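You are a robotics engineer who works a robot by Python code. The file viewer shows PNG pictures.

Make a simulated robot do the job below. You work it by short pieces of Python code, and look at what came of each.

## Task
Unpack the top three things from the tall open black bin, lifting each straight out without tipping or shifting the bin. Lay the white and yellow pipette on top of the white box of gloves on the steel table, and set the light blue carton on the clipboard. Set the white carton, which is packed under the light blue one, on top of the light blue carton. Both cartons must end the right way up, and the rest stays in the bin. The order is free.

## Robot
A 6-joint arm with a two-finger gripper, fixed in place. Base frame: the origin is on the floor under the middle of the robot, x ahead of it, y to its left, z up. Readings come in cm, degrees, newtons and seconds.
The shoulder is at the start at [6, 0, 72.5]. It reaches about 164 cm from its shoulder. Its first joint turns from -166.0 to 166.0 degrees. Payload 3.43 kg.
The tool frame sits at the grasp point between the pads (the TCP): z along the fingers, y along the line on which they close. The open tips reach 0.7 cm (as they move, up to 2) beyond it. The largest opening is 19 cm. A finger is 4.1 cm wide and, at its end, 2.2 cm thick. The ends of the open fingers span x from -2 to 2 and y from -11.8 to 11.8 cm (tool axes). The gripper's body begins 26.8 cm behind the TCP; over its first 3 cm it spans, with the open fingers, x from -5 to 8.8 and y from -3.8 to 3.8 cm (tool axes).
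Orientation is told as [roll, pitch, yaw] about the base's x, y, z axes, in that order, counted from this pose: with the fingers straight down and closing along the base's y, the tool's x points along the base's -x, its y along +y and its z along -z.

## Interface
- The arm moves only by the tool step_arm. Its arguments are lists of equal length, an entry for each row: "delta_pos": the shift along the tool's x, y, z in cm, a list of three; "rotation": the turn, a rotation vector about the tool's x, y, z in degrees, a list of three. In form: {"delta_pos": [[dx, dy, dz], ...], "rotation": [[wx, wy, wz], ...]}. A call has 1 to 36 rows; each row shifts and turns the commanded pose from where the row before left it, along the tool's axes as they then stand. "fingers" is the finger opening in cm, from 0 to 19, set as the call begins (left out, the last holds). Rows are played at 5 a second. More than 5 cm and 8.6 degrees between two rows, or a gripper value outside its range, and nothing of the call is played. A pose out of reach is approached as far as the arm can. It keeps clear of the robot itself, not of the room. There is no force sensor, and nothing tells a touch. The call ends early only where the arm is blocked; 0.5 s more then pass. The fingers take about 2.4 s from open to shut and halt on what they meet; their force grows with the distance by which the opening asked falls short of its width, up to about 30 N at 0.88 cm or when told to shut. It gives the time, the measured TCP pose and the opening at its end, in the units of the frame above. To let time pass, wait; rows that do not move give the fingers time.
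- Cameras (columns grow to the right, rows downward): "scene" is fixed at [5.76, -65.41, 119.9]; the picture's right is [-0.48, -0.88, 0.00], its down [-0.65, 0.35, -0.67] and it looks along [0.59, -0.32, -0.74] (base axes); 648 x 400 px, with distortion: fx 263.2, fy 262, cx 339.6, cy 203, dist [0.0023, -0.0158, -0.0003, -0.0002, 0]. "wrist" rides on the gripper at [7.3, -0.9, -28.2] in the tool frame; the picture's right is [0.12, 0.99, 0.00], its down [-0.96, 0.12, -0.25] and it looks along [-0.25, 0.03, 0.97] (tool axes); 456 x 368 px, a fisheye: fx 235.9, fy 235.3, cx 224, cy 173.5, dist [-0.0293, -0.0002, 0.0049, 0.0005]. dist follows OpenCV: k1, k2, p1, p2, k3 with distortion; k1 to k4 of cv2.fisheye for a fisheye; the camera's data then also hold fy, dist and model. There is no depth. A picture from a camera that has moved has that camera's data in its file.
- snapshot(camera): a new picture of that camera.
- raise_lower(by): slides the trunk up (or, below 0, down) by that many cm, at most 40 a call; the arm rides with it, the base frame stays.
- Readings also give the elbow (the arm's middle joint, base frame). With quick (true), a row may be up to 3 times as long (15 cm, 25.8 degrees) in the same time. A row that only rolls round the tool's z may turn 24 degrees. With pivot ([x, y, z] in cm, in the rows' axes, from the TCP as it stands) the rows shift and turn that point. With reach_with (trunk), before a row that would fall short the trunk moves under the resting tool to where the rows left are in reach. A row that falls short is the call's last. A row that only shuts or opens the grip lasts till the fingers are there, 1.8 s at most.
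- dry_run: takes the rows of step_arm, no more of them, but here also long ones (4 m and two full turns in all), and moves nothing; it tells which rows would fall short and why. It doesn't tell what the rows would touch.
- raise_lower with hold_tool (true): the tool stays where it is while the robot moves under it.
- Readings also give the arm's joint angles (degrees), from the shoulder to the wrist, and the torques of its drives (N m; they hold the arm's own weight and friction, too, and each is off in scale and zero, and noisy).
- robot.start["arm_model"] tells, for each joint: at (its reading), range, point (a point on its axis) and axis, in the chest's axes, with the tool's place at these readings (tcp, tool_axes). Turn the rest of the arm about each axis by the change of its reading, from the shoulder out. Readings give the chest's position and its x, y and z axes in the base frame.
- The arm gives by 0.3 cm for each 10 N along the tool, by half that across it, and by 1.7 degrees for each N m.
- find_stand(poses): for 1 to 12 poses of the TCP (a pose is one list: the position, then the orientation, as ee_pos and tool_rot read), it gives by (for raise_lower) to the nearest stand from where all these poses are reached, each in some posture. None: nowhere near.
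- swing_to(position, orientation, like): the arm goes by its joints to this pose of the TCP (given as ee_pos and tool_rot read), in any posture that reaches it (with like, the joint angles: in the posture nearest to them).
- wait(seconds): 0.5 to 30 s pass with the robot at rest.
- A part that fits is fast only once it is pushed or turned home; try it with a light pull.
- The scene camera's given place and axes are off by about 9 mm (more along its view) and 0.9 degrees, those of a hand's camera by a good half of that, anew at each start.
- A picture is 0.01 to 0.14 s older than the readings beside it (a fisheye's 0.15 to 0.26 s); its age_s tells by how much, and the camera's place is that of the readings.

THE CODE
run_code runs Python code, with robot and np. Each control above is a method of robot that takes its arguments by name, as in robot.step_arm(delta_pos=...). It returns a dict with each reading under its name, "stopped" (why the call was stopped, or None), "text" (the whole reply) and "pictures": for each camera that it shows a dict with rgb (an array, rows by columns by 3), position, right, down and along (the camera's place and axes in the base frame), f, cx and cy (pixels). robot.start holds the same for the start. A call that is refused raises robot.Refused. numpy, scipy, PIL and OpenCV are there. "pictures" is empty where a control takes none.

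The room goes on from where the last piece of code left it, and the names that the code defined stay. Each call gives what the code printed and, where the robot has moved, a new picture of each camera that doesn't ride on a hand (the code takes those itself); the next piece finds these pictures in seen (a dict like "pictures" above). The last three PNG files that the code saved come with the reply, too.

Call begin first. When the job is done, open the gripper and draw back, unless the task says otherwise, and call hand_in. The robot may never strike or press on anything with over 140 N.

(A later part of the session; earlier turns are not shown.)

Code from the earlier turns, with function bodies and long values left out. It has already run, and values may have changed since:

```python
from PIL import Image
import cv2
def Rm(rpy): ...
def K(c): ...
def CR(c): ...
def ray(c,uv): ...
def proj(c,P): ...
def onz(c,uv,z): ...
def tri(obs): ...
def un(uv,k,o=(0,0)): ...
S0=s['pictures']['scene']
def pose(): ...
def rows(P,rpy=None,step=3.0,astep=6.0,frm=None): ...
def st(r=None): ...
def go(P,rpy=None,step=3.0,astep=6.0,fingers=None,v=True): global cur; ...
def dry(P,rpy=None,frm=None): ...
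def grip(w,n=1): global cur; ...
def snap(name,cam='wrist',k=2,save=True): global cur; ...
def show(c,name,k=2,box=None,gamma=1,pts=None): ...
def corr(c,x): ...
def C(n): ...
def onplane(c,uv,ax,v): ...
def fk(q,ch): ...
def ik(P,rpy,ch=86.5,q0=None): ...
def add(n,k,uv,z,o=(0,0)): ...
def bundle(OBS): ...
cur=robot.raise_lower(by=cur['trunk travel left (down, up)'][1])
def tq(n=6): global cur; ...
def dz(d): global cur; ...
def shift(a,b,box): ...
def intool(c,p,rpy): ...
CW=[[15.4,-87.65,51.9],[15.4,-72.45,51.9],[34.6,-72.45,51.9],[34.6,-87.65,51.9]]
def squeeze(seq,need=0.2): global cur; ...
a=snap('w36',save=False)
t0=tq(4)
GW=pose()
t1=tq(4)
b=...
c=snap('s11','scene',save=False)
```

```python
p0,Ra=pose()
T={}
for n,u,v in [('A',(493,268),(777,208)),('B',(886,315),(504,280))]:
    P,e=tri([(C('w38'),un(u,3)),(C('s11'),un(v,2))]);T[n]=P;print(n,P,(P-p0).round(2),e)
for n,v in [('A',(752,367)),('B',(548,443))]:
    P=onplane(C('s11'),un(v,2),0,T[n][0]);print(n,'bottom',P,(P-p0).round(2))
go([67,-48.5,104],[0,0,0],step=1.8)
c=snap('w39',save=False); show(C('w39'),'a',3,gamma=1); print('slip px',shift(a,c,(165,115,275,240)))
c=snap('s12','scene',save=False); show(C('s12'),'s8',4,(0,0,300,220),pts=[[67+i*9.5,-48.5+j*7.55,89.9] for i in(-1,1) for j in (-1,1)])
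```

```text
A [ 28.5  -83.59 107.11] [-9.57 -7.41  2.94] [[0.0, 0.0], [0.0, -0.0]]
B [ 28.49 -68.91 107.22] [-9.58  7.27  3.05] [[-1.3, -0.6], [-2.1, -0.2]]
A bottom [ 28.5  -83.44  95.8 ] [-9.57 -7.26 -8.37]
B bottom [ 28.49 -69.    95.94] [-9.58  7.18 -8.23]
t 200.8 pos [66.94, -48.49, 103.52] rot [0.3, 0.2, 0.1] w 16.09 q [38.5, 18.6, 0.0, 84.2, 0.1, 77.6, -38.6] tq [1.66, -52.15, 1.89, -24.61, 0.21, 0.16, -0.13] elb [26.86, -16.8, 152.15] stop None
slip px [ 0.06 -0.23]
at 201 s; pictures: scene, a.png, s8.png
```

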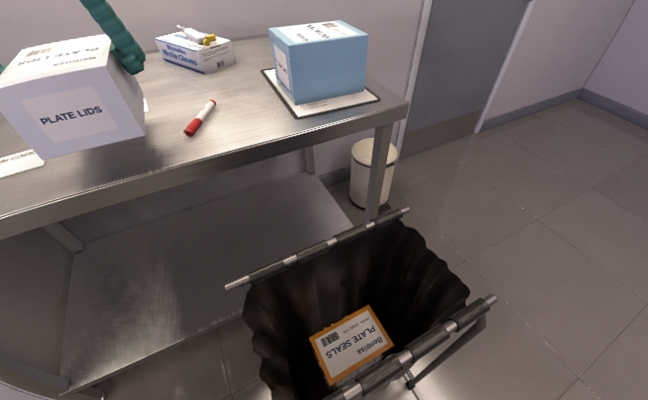

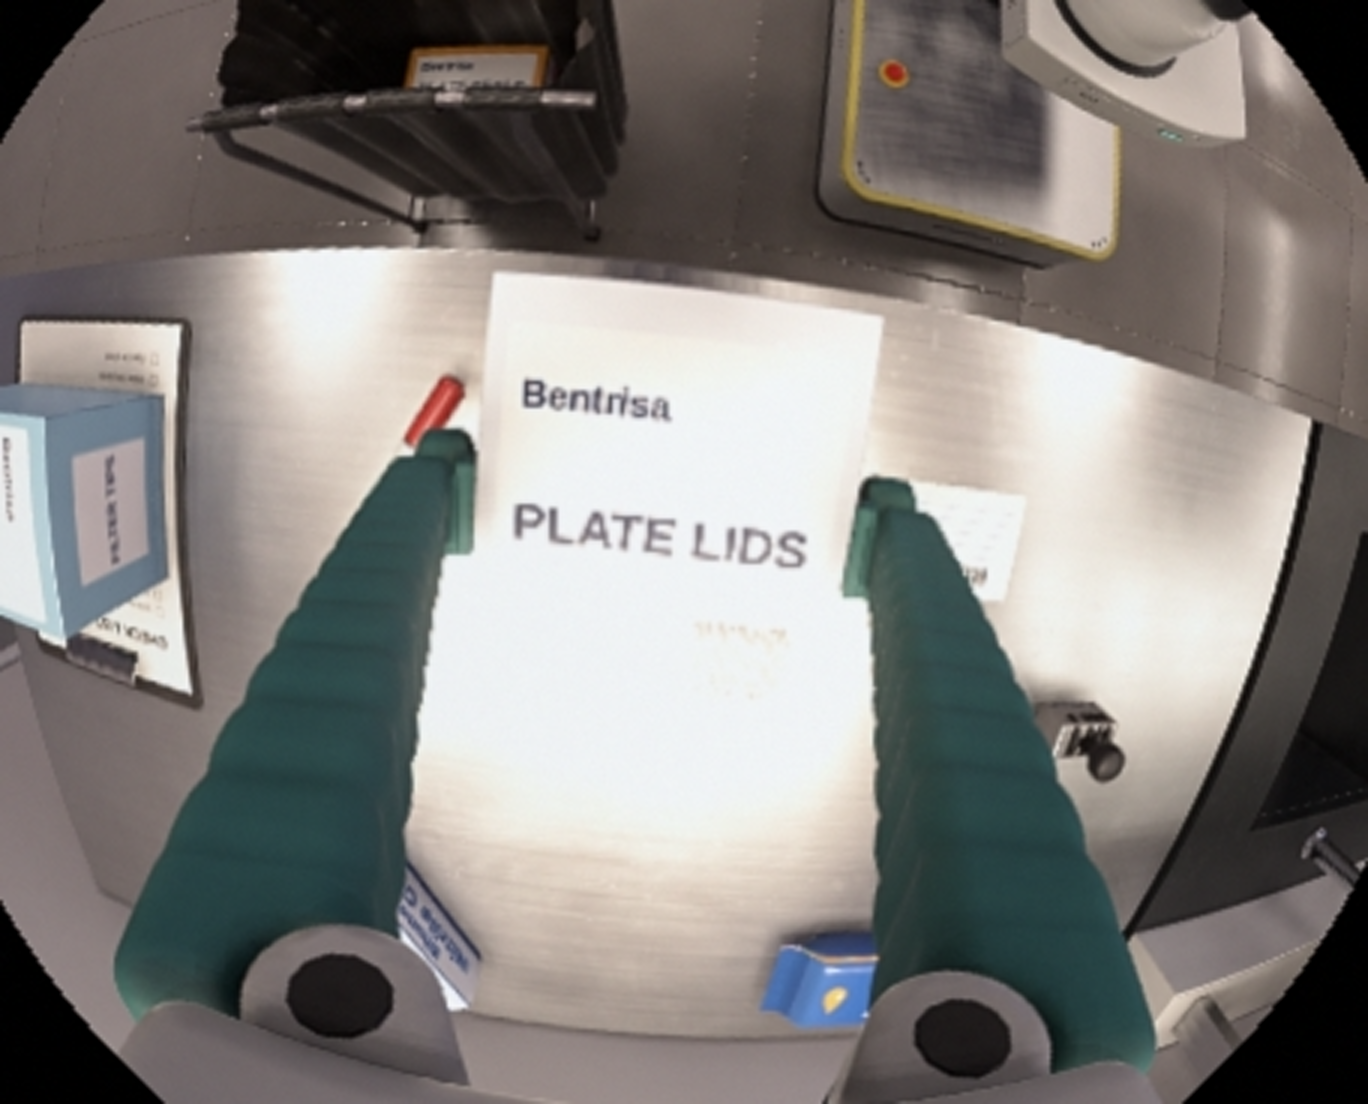

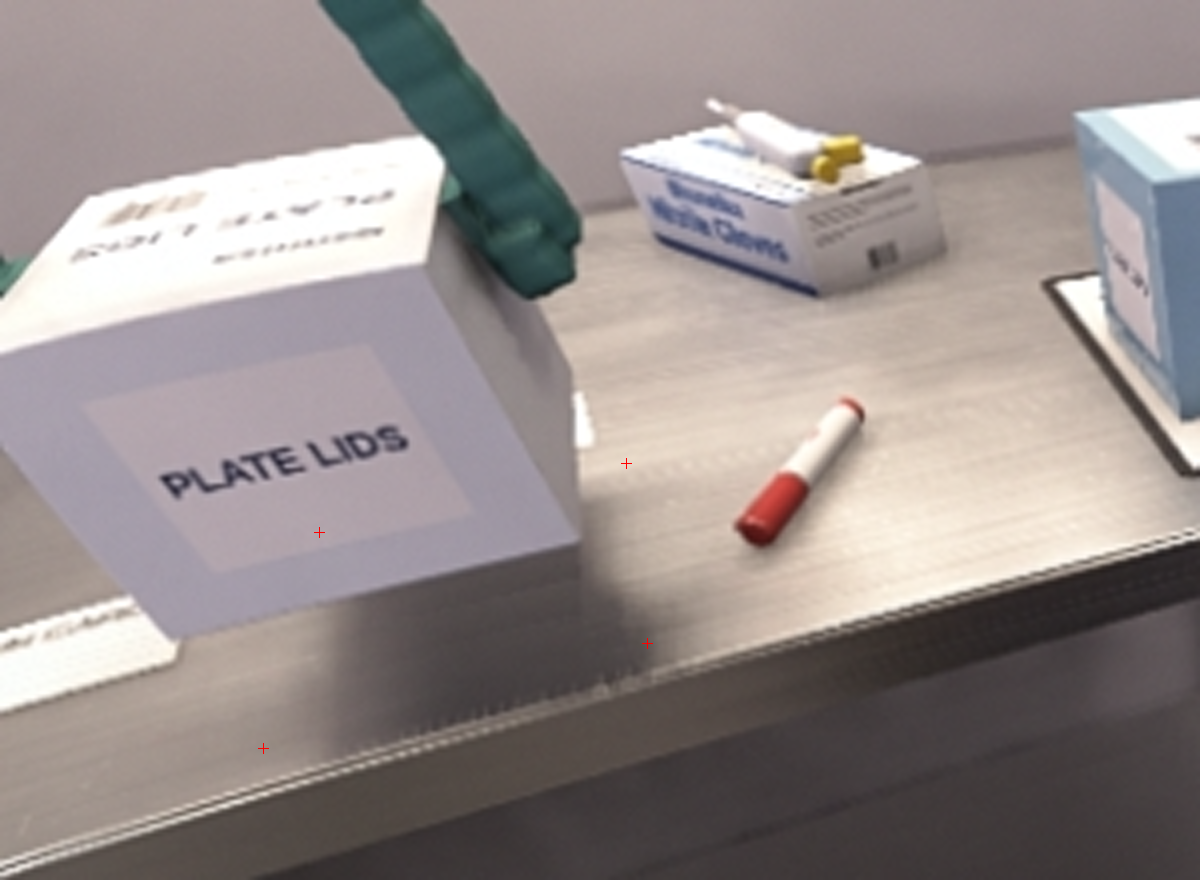

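```python
np.set_printoptions(suppress=True)
def touch(n=7,d=0.2,th=2.0):
    t0,p=tq(4);print(t0,p)
    for i in range(n):
        dz(-d);t,p=tq(3);print(t,p)
        if (t[1]-t0[1])+(t[3]-t0[3])>2*th: print('touch');return True
    return False
go([67,-48.5,99.0],[0,0,0],step=0.7)
touch()
c=snap('s13','scene',save=False); show(C('s13'),'s8',4,(0,0,300,220))
```

```text
t 203.1 pos [66.97, -48.44, 99.28] rot [-0.6, 0.2, 0.0] w 16.09 q [38.1, 18.9, 0.0, 88.8, -0.7, 72.0, -37.9] tq [1.0, -52.24, 1.28, -23.42, 0.25, 0.22, 0.04] elb [27.48, -16.95, 151.94] stop None
[  2.   -52.71   0.8  -24.55   0.33   0.18  -0.08] [ 66.95 -48.43  99.29]
[  1.24 -51.67   0.2  -24.06   0.17   0.11  -0.09] [ 67.   -48.42  98.97]
[  1.52 -53.28   0.48 -24.75   0.29   0.26  -0.09] [ 66.95 -48.56  98.83]
[  1.32 -53.14   0.78 -24.33   0.42   0.15  -0.16] [ 66.89 -48.51  98.61]
[  0.79 -52.4    0.94 -24.82   0.3    0.11  -0.21] [ 66.92 -48.53  98.41]
[  0.27 -49.43   0.44 -22.29   0.57   0.22  -0.11] [ 66.9  -48.49  98.36]
touch
at 215 s; pictures: scene, s8.png
```

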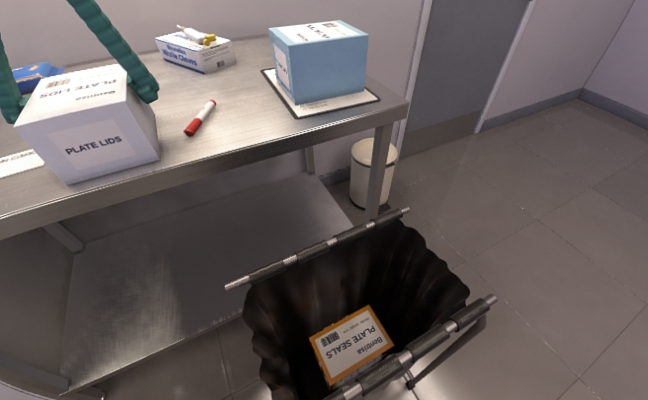

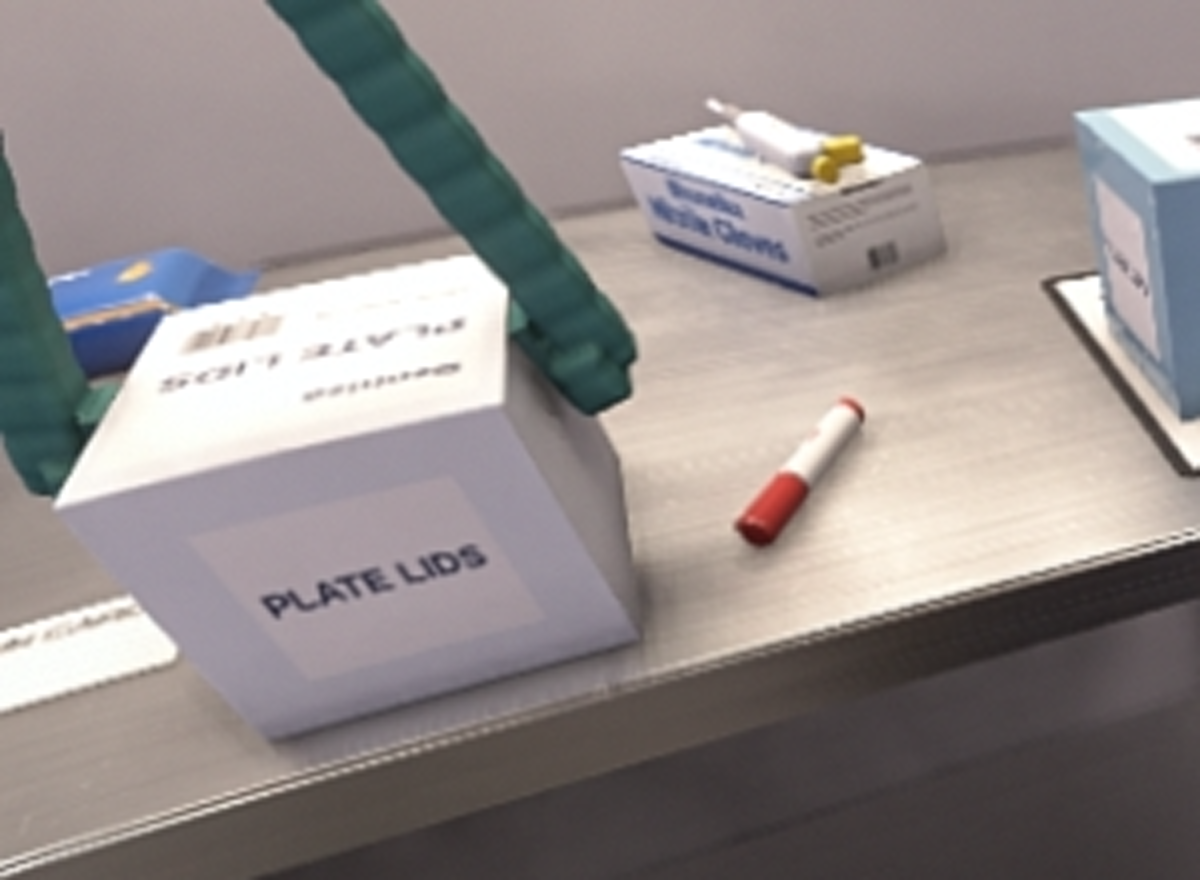

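```python
grip(19,3)
print(ik([72,-95.6,114.2],[0,-28,-92.2]))
go([67.2,-48.5,98.35],[0,-28,0],step=1,astep=2.5)
c=snap('w40',save=False); show(C('w40'),'a',3,pts=[[66.9+i*9.5,-48.5+j*7.5,101.3] for i in(-1,1) for j in (-1,1)])
squeeze([17,16.5,16.15,15.8],0.25)
a=snap('w41',save=False); show(C('w41'),'b',3)
c=snap('s14','scene',save=False); show(C('s14'),'s8',4,(0,0,300,220))
```

```text
t 216.4 pos [67.04, -48.53, 98.27] rot [-0.2, 0.1, 0.0] w 18.99 q [38.3, 19.2, 0.0, 89.5, -0.3, 71.3, -38.3] tq [0.93, -51.21, 0.27, -23.07, 0.28, 0.11, 0.01] elb [27.79, -17.06, 151.57] stop None
(array([ 48.8,  44.1,   0. ,  32.2, -19. ,  83. ,  42.3]), np.float64(0.0), np.float64(120.0))
t 219.3 pos [67.02, -48.43, 98.2] rot [-0.2, -28.0, 0.2] w 18.99 q [49.3, 9.7, 0.0, 109.1, 29.5, 46.1, -67.4] tq [-0.22, -38.35, 0.39, -22.86, 0.92, -0.05, -0.33] elb [16.7, -12.43, 155.51] stop None
17 16.96
16.5 16.43
16.15 16.03
15.8 16.03
at 229 s; pictures: scene, a.png, b.png, s8.png
```

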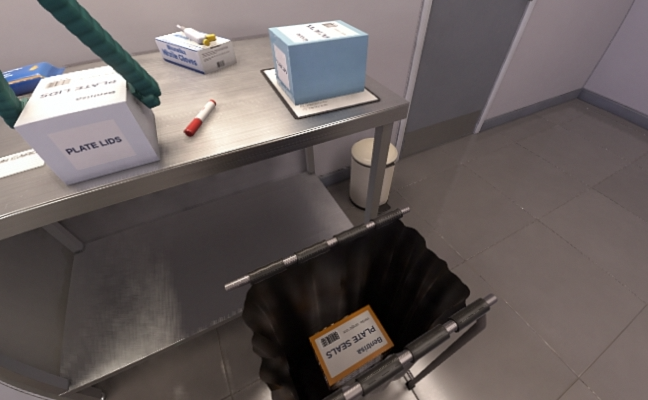

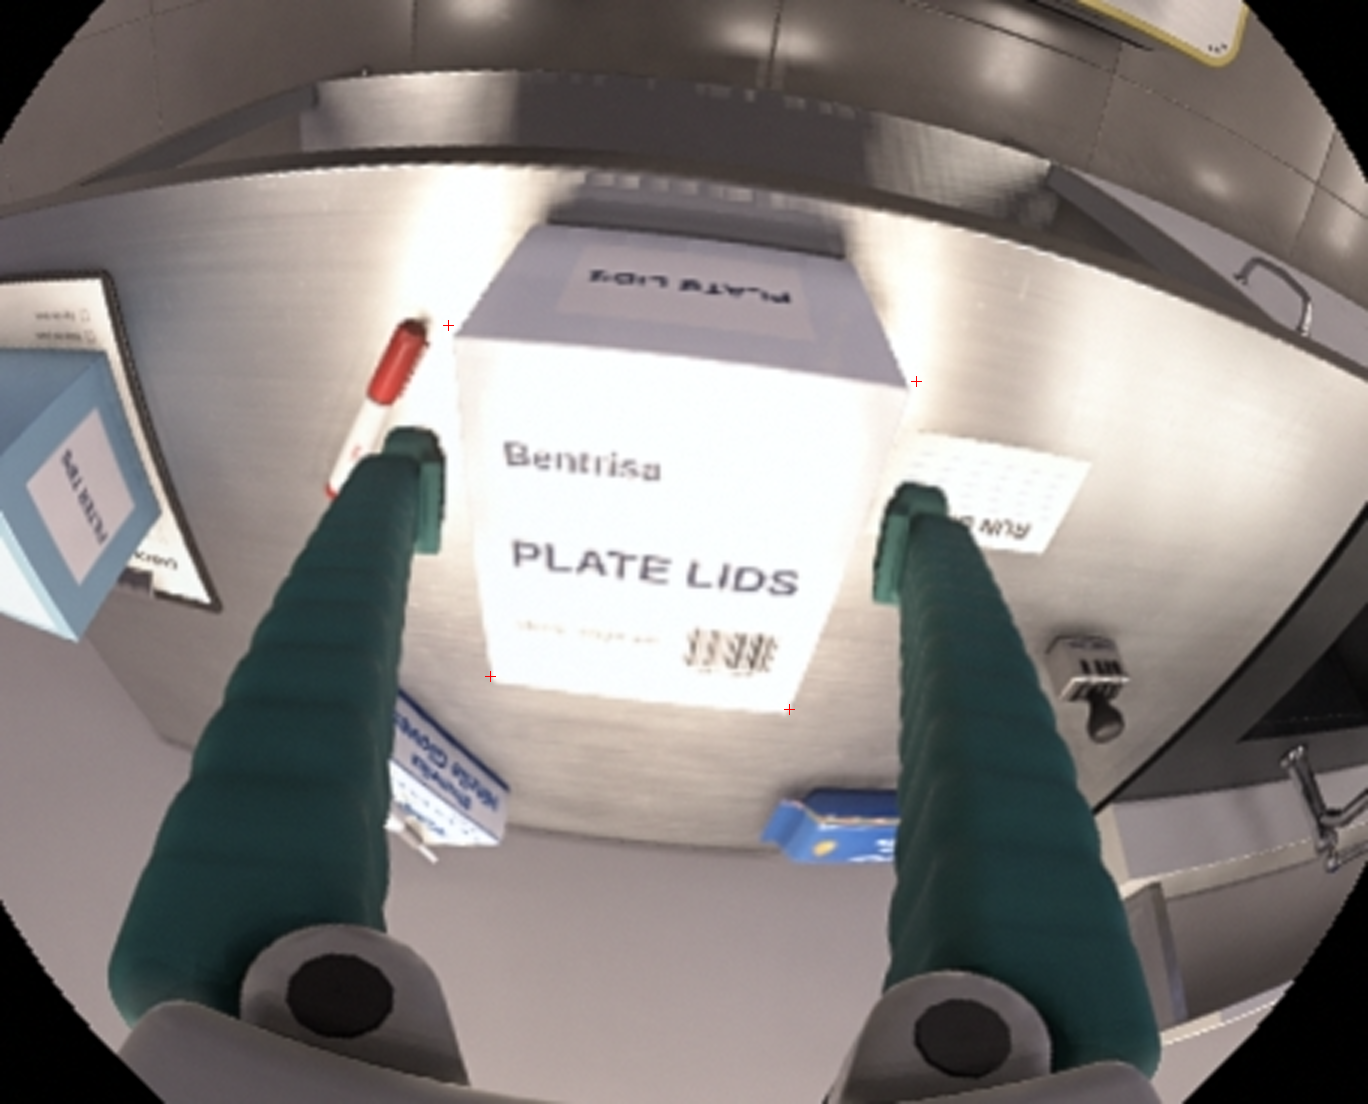

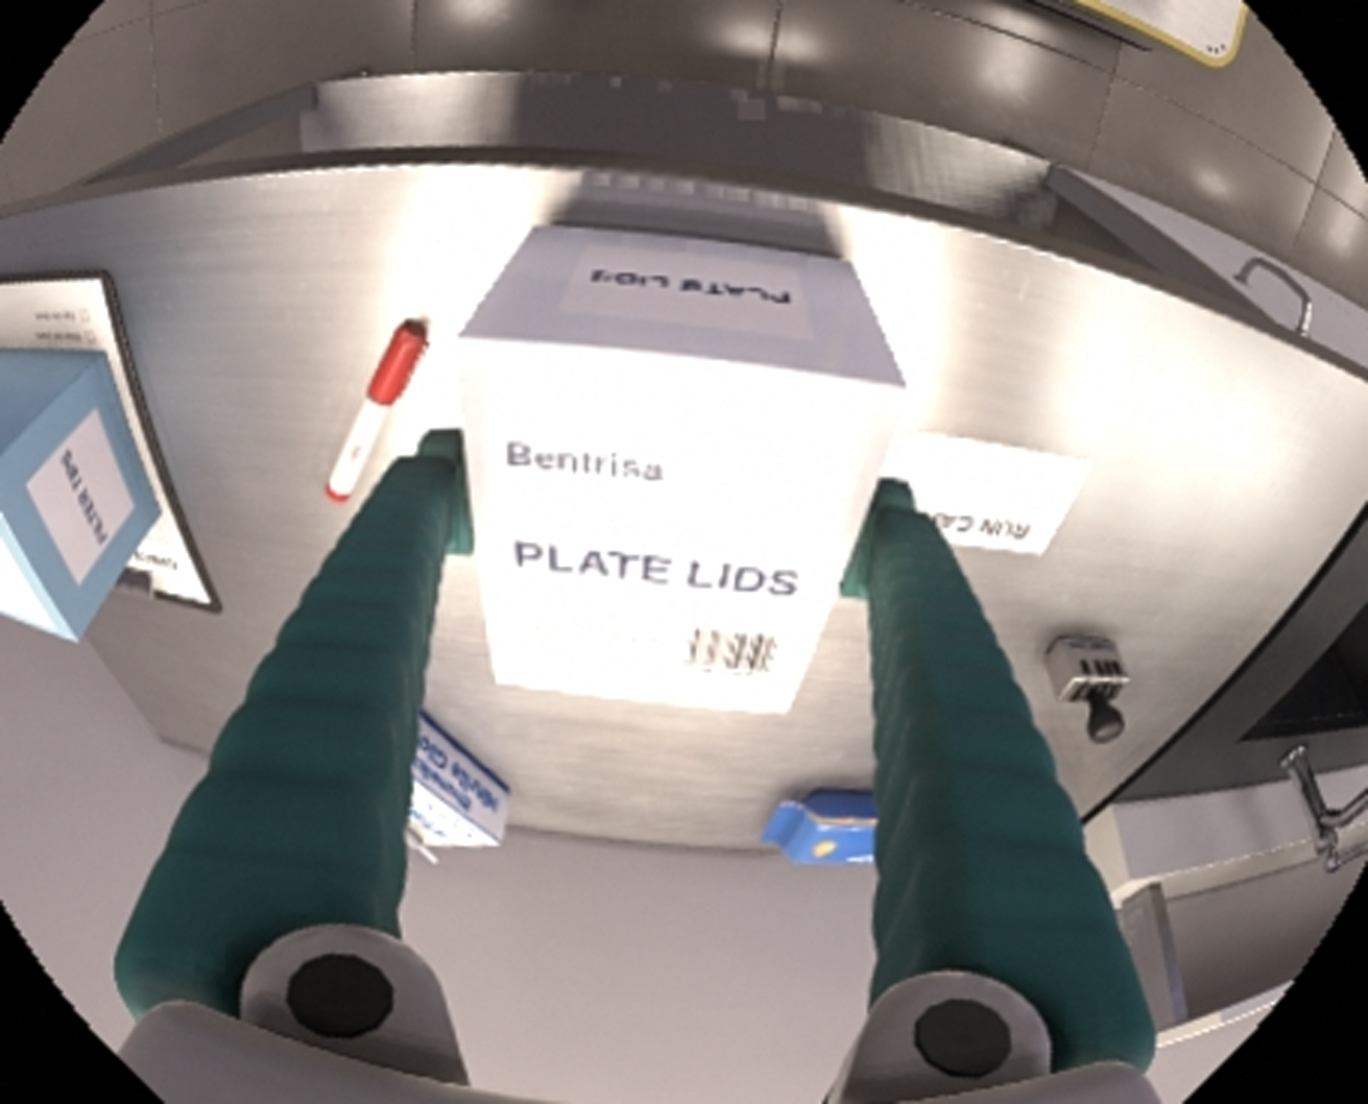

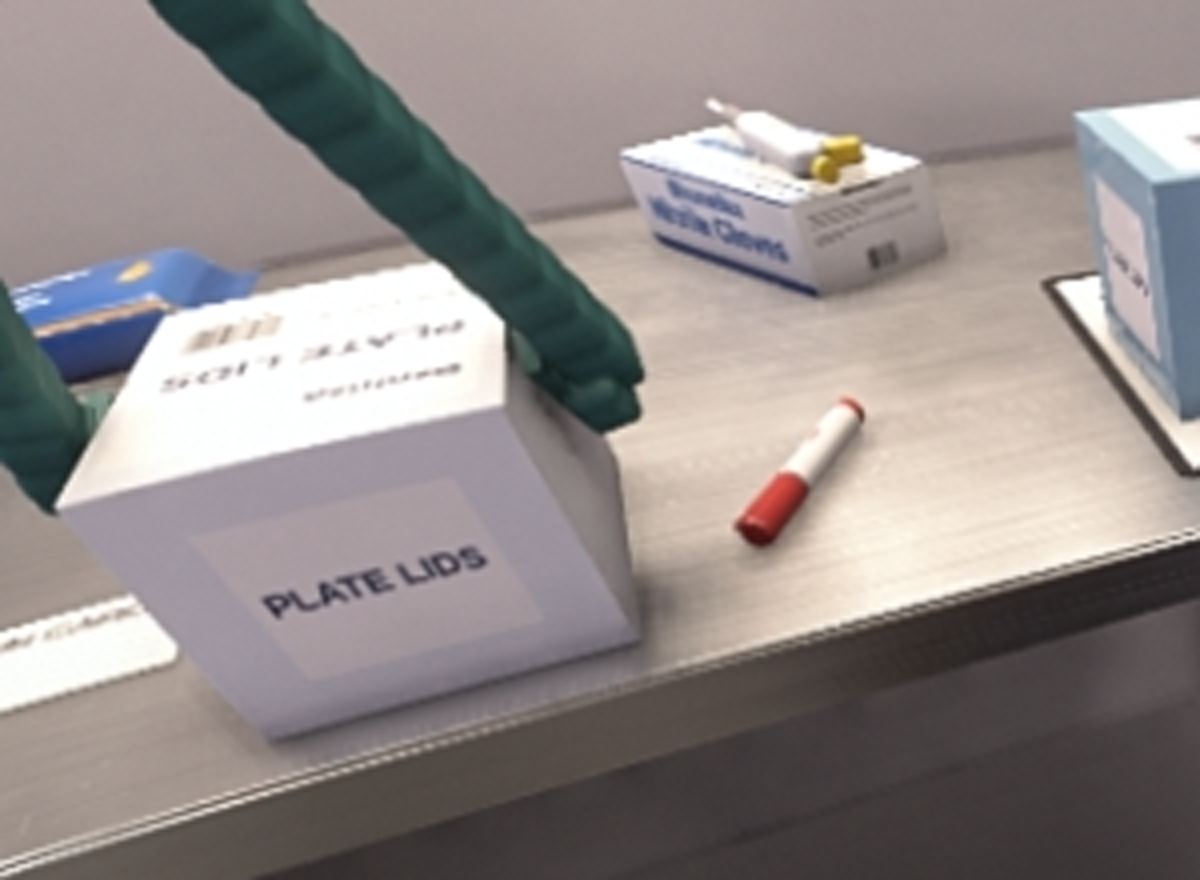

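```python
squeeze([15.7]); a=snap('w41',save=False); GW=pose(); print(GW[0])
go([67.05,-48.45,100.3],[0,-28,0],step=0.5)
b=snap('t',save=False); sp=shift(a,b,(165,140,275,230)); print('slip',sp)
if sp is not None and np.abs(sp).max()<1:
    go([67,-50,116.5],[0,-28,0],step=1.3)
    go([68,-66,116.5],[0,-28,-92.2],step=1.5,astep=3)
    b=snap('t',save=False); print('slip',shift(a,b,(165,140,275,230)))
    dry([72,-95.4,114.3],[0,-28,-92.2])
    show(C('t'),'a',3)
```

```text
15.7 15.9
[ 67.1  -48.49  98.35]
t 232.9 pos [67.04, -48.49, 100.01] rot [-0.1, -27.7, -0.3] w 15.91 q [49.1, 9.1, 0.0, 107.6, 28.1, 47.7, -65.0] tq [1.23, -37.36, -0.21, -24.64, 1.31, -0.47, -0.16] elb [16.11, -12.07, 155.6] stop None
slip [-0.01 -0.  ]
t 236.4 pos [66.99, -50.03, 116.54] rot [0.0, -28.1, 0.1] w 15.91 q [50.5, 7.1, 0.0, 91.3, 23.7, 64.8, -57.6] tq [2.31, -35.32, 2.34, -24.99, 1.28, -0.49, -0.03] elb [14.36, -10.38, 155.95] stop None
t 243.2 pos [68.06, -65.9, 116.63] rot [0.3, -28.0, -92.3] w 15.91 q [36.5, 18.1, 0.0, 76.0, -24.2, 70.7, 60.8] tq [1.75, -52.34, -0.81, -23.79, -1.01, -0.64, -0.16] elb [27.27, -15.82, 152.3] stop None
slip [-0.08 -0.18]
every row is in reach
at 244 s; pictures: scene, a.png
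```

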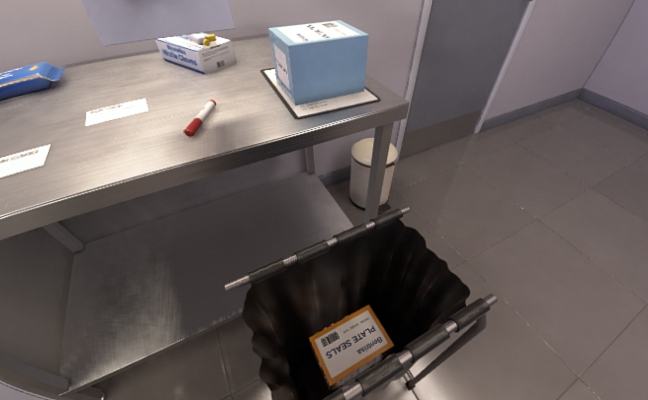

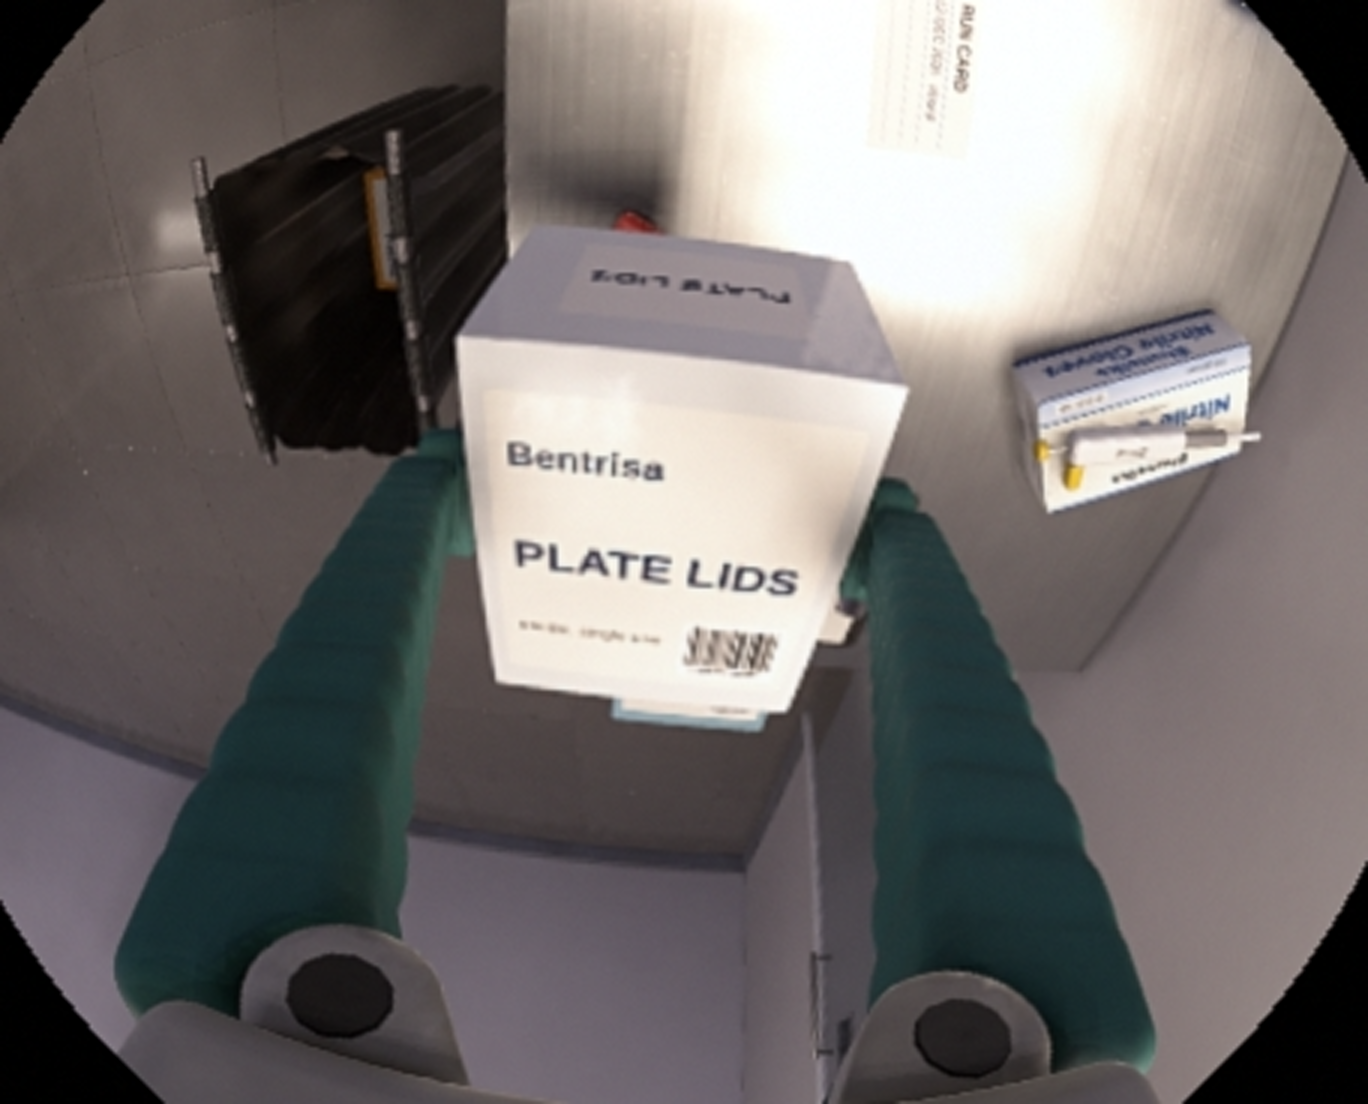

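```python
go([72,-95.3,114.6],[0,-28,-92.2],step=1.3)
go([72.05,-95.35,112.5],[0,-28,-92.2],step=0.5)
c=snap('w42',save=False); show(C('w42'),'a',3)
c=snap('s15','scene',save=False); show(C('s15'),'s9',6,(230,0,430,140))
```

```text
t 248.8 pos [71.74, -95.61, 114.26] rot [0.3, -27.8, -92.2] w 15.91 q [48.9, 43.8, 0.0, 32.4, -18.8, 83.0, 42.2] tq [0.75, -82.76, -0.6, -23.87, -0.32, -0.55, -0.36] elb [40.52, -39.4, 134.09] stop None
t 250.1 pos [72.22, -95.27, 112.78] rot [-0.1, -28.1, -92.2] w 15.91 q [48.5, 42.8, 0.0, 36.5, -19.4, 80.2, 43.6] tq [1.93, -82.5, 0.28, -24.39, -0.48, -0.83, -0.12] elb [40.15, -38.45, 135.03] stop None
at 251 s; pictures: scene, a.png, s9.png
```

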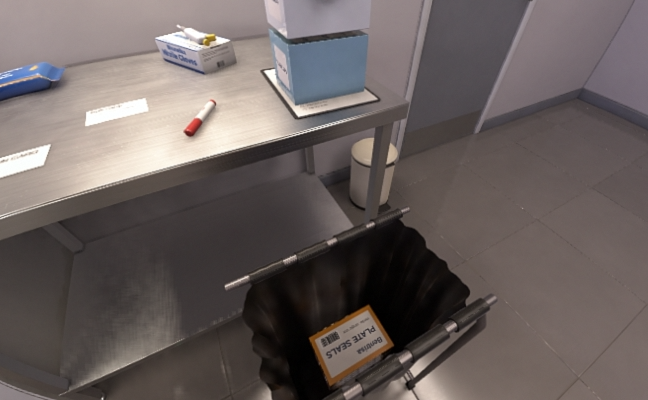

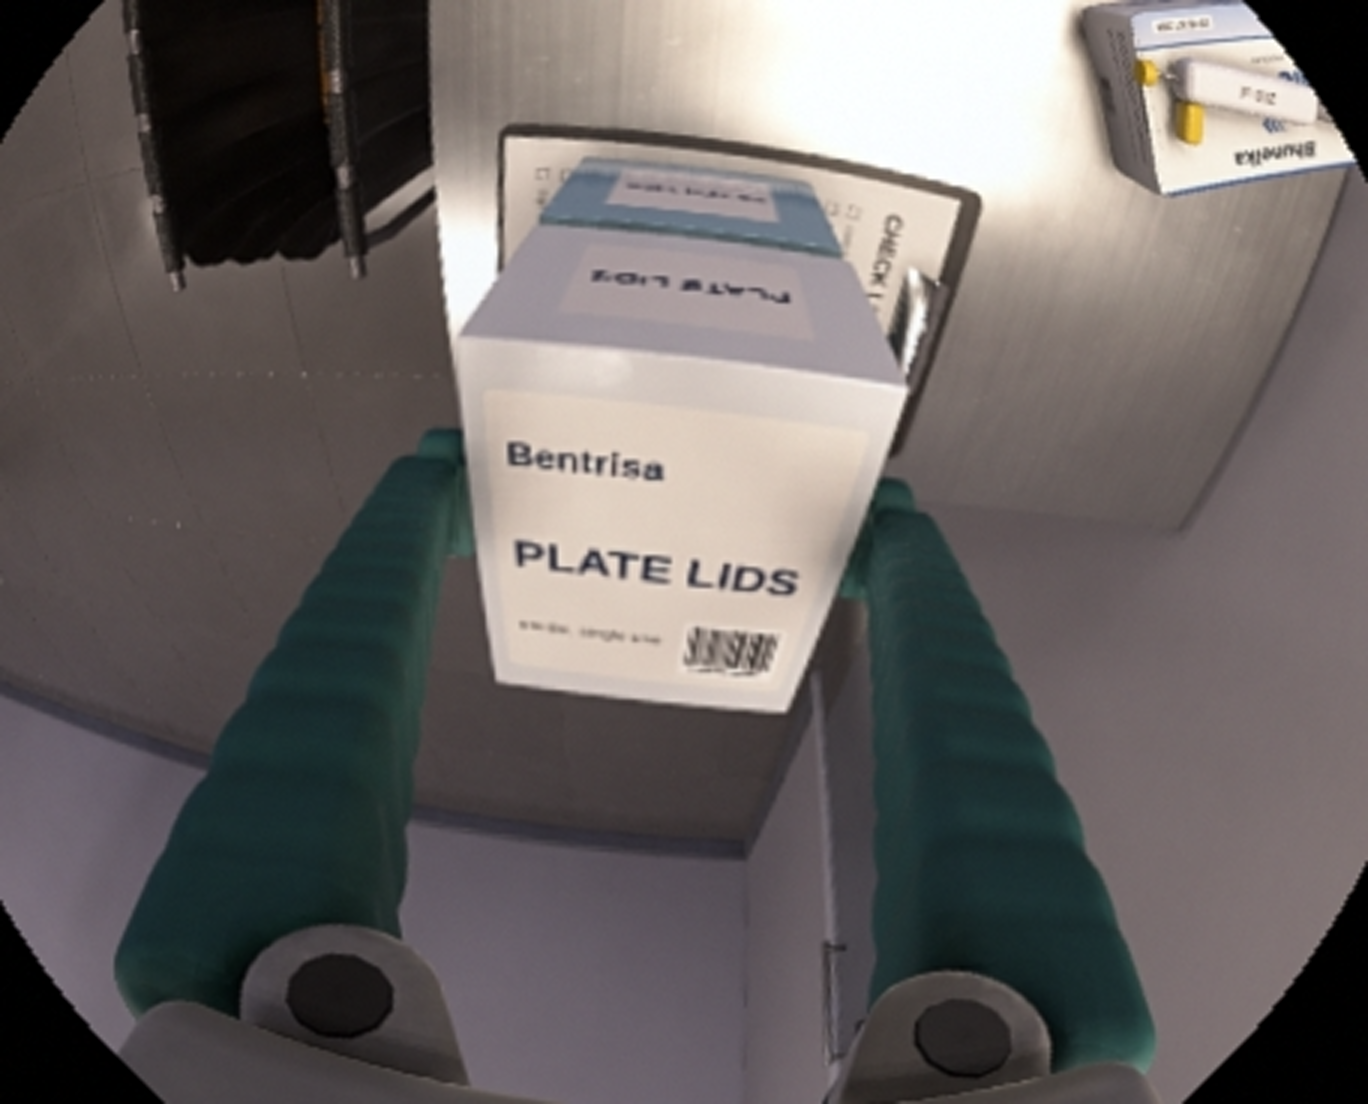

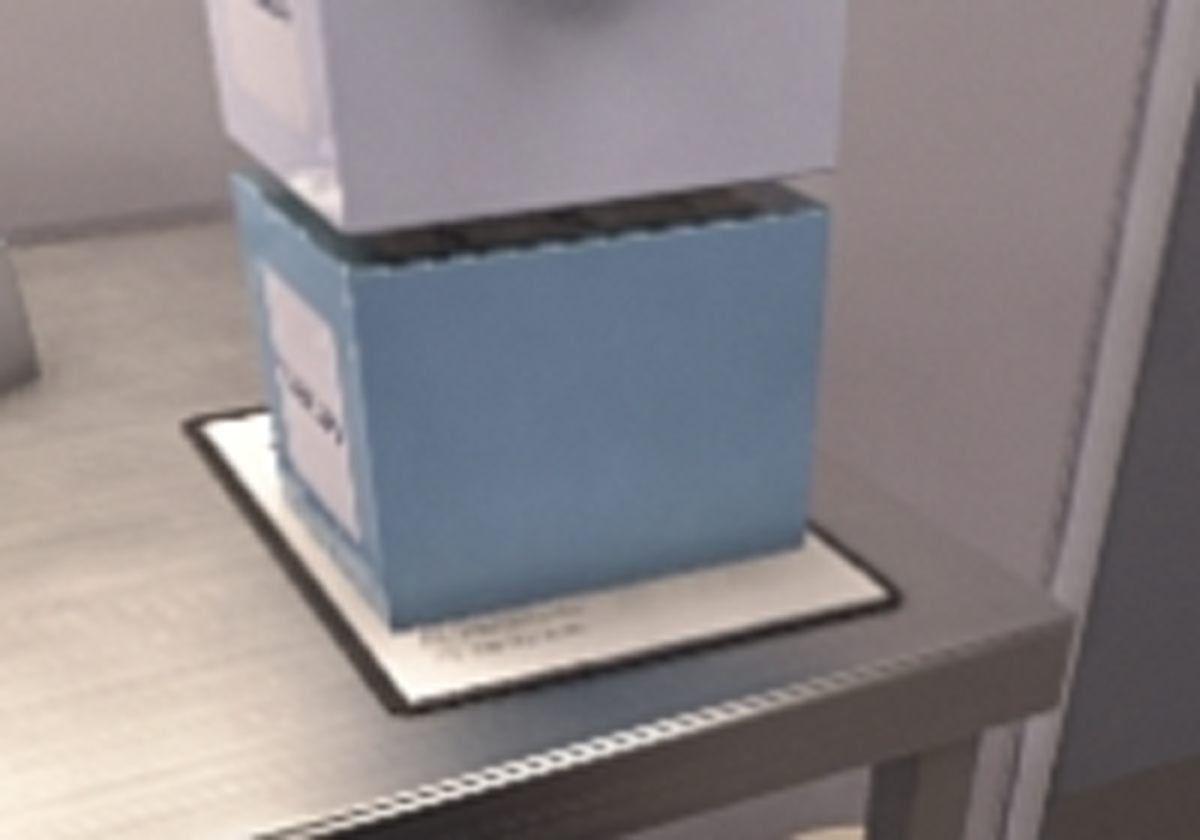

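```python
dz(-0.4);dz(-0.3);st()
touch(6)
c=snap('s16','scene',save=False); show(C('s16'),'s9',6,(230,0,430,140))
```

```text
t 251.8 pos [72.28, -95.31, 111.92] rot [-0.1, -28.2, -92.7] w 15.91 q [48.4, 42.6, 0.0, 37.6, -19.6, 79.5, 44.4] tq [1.24, -84.85, 1.02, -24.39, -0.59, -0.91, -0.09] elb [40.27, -38.3, 135.53] stop None
[  0.98 -82.72   0.2  -25.36  -0.6   -0.8   -0.05] [ 72.29 -95.3  111.9 ]
[  1.52 -83.23   0.26 -24.86  -0.54  -0.92  -0.17] [ 72.06 -95.27 111.6 ]
[  1.4  -82.96   0.61 -25.1   -0.78  -0.86  -0.1 ] [ 72.29 -95.23 111.67]
[  1.13 -78.59   1.05 -22.36  -0.04  -0.18   0.09] [ 72.21 -95.2  111.57]
touch
at 260 s; pictures: scene, s9.png
```

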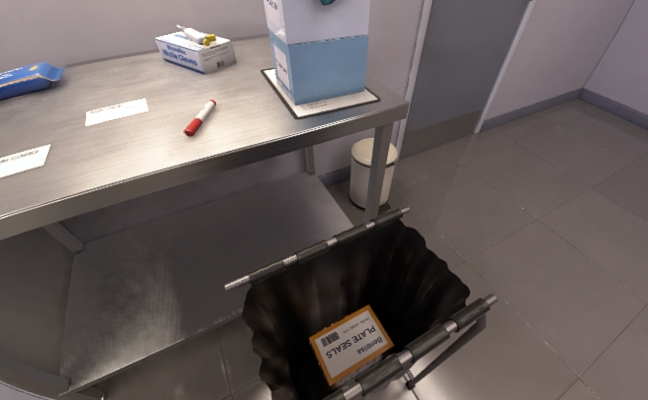

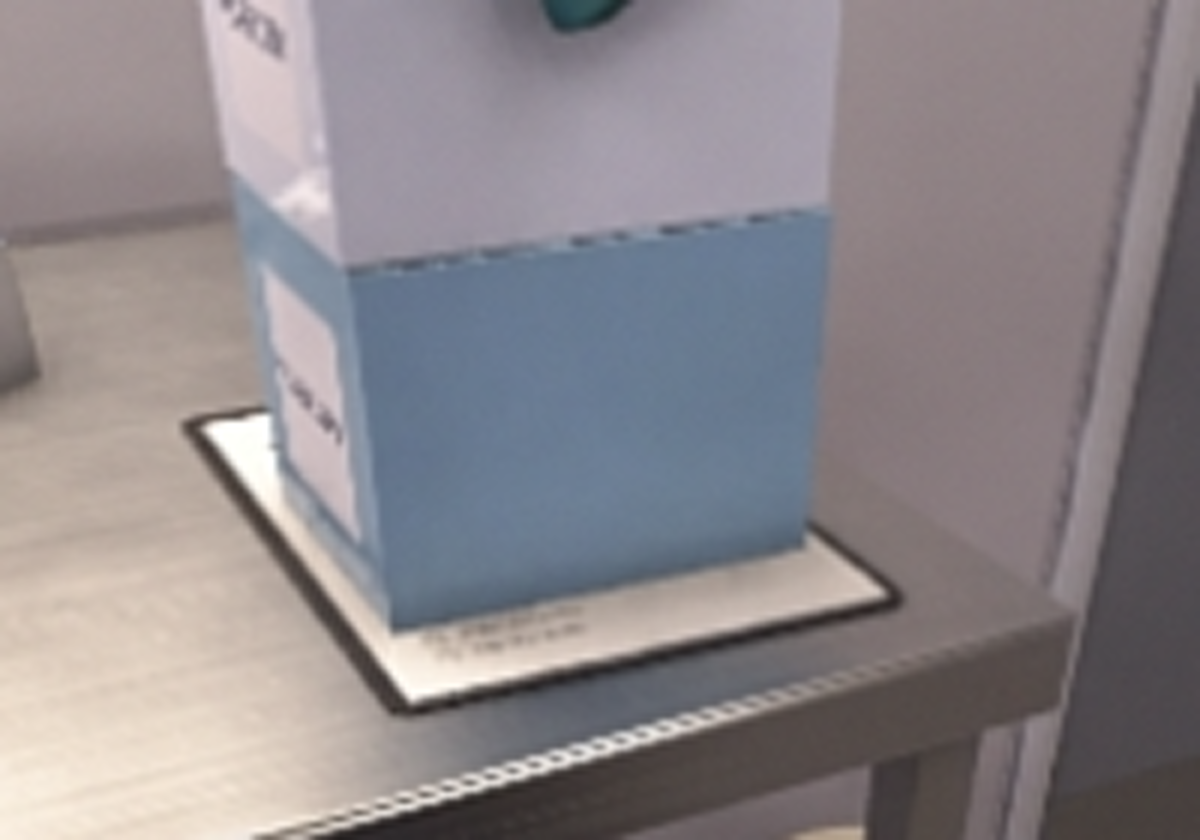

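```python
grip(19,3)
p0,Ra=pose()
dry(p0-Ra[:,2]*10)
go(p0-Ra[:,2]*10,step=1)
go([68,-72,122],[0,-25,-92],step=2)
c=snap('w43',save=False); show(C('w43'),'a',3)
go([38,-72,122],[0,-12,0],step=3,astep=5)
cur=robot.wait(seconds=3)
c=snap('w44',save=False); show(C('w44'),'b',3)
c=snap('s17','scene',save=False)
Image.fromarray(np.vstack([cv2.resize(S0['rgb'],None,fx=1.6,fy=1.6),cv2.resize(c['rgb'],None,fx=1.6,fy=1.6)])).save('cmp.png')
for n,box in dict(farrail=(220,255,320,295),nearrail=(440,290,500,335),marker=(180,95,220,140),card=(80,95,152,128),glove=(160,50,232,76),clip=(285,104,385,122)).items(): print(n,shift(S0,c,box))
```

```text
t 261.8 pos [72.22, -95.23, 111.53] rot [-0.1, -28.1, -92.7] w 19.0 q [48.4, 42.6, 0.0, 38.2, -19.6, 79.1, 44.6] tq [2.41, -79.28, 0.41, -22.91, -0.38, -0.25, -0.19] elb [40.17, -38.57, 134.96] stop None
every row is in reach
t 264.9 pos [72.43, -90.39, 120.22] rot [-0.1, -28.0, -92.6] w 19.0 q [46.4, 41.9, 0.0, 29.4, -19.9, 88.6, 43.1] tq [1.69, -78.83, 0.57, -22.99, -0.37, -0.37, -0.04] elb [41.04, -36.63, 135.53] stop None
t 267.3 pos [67.92, -72.07, 122.19] rot [-0.2, -25.2, -91.8] w 19.0 q [41.0, 23.4, 0.0, 60.5, -19.7, 80.3, 51.5] tq [2.36, -59.77, -0.66, -22.4, -0.6, -0.58, -0.11] elb [30.41, -21.15, 149.43] stop None
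t 272.0 pos [38.29, -71.91, 121.85] rot [0.0, -12.3, 0.2] w 19.0 q [72.0, 16.8, 0.0, 67.7, 11.7, 91.6, -71.5] tq [0.57, -48.73, 0.54, -22.48, 0.81, 0.12, -0.03] elb [13.88, -23.78, 152.6] stop None
farrail [-0.08  0.03]
nearrail [ 0.06 -0.02]
marker [ 0.01 -0.06]
card [-0.01  0.02]
glove [ 0.14 -0.11]
clip [0.01 0.2 ]
at 275 s; pictures: scene, a.png, b.png, cmp.png
```

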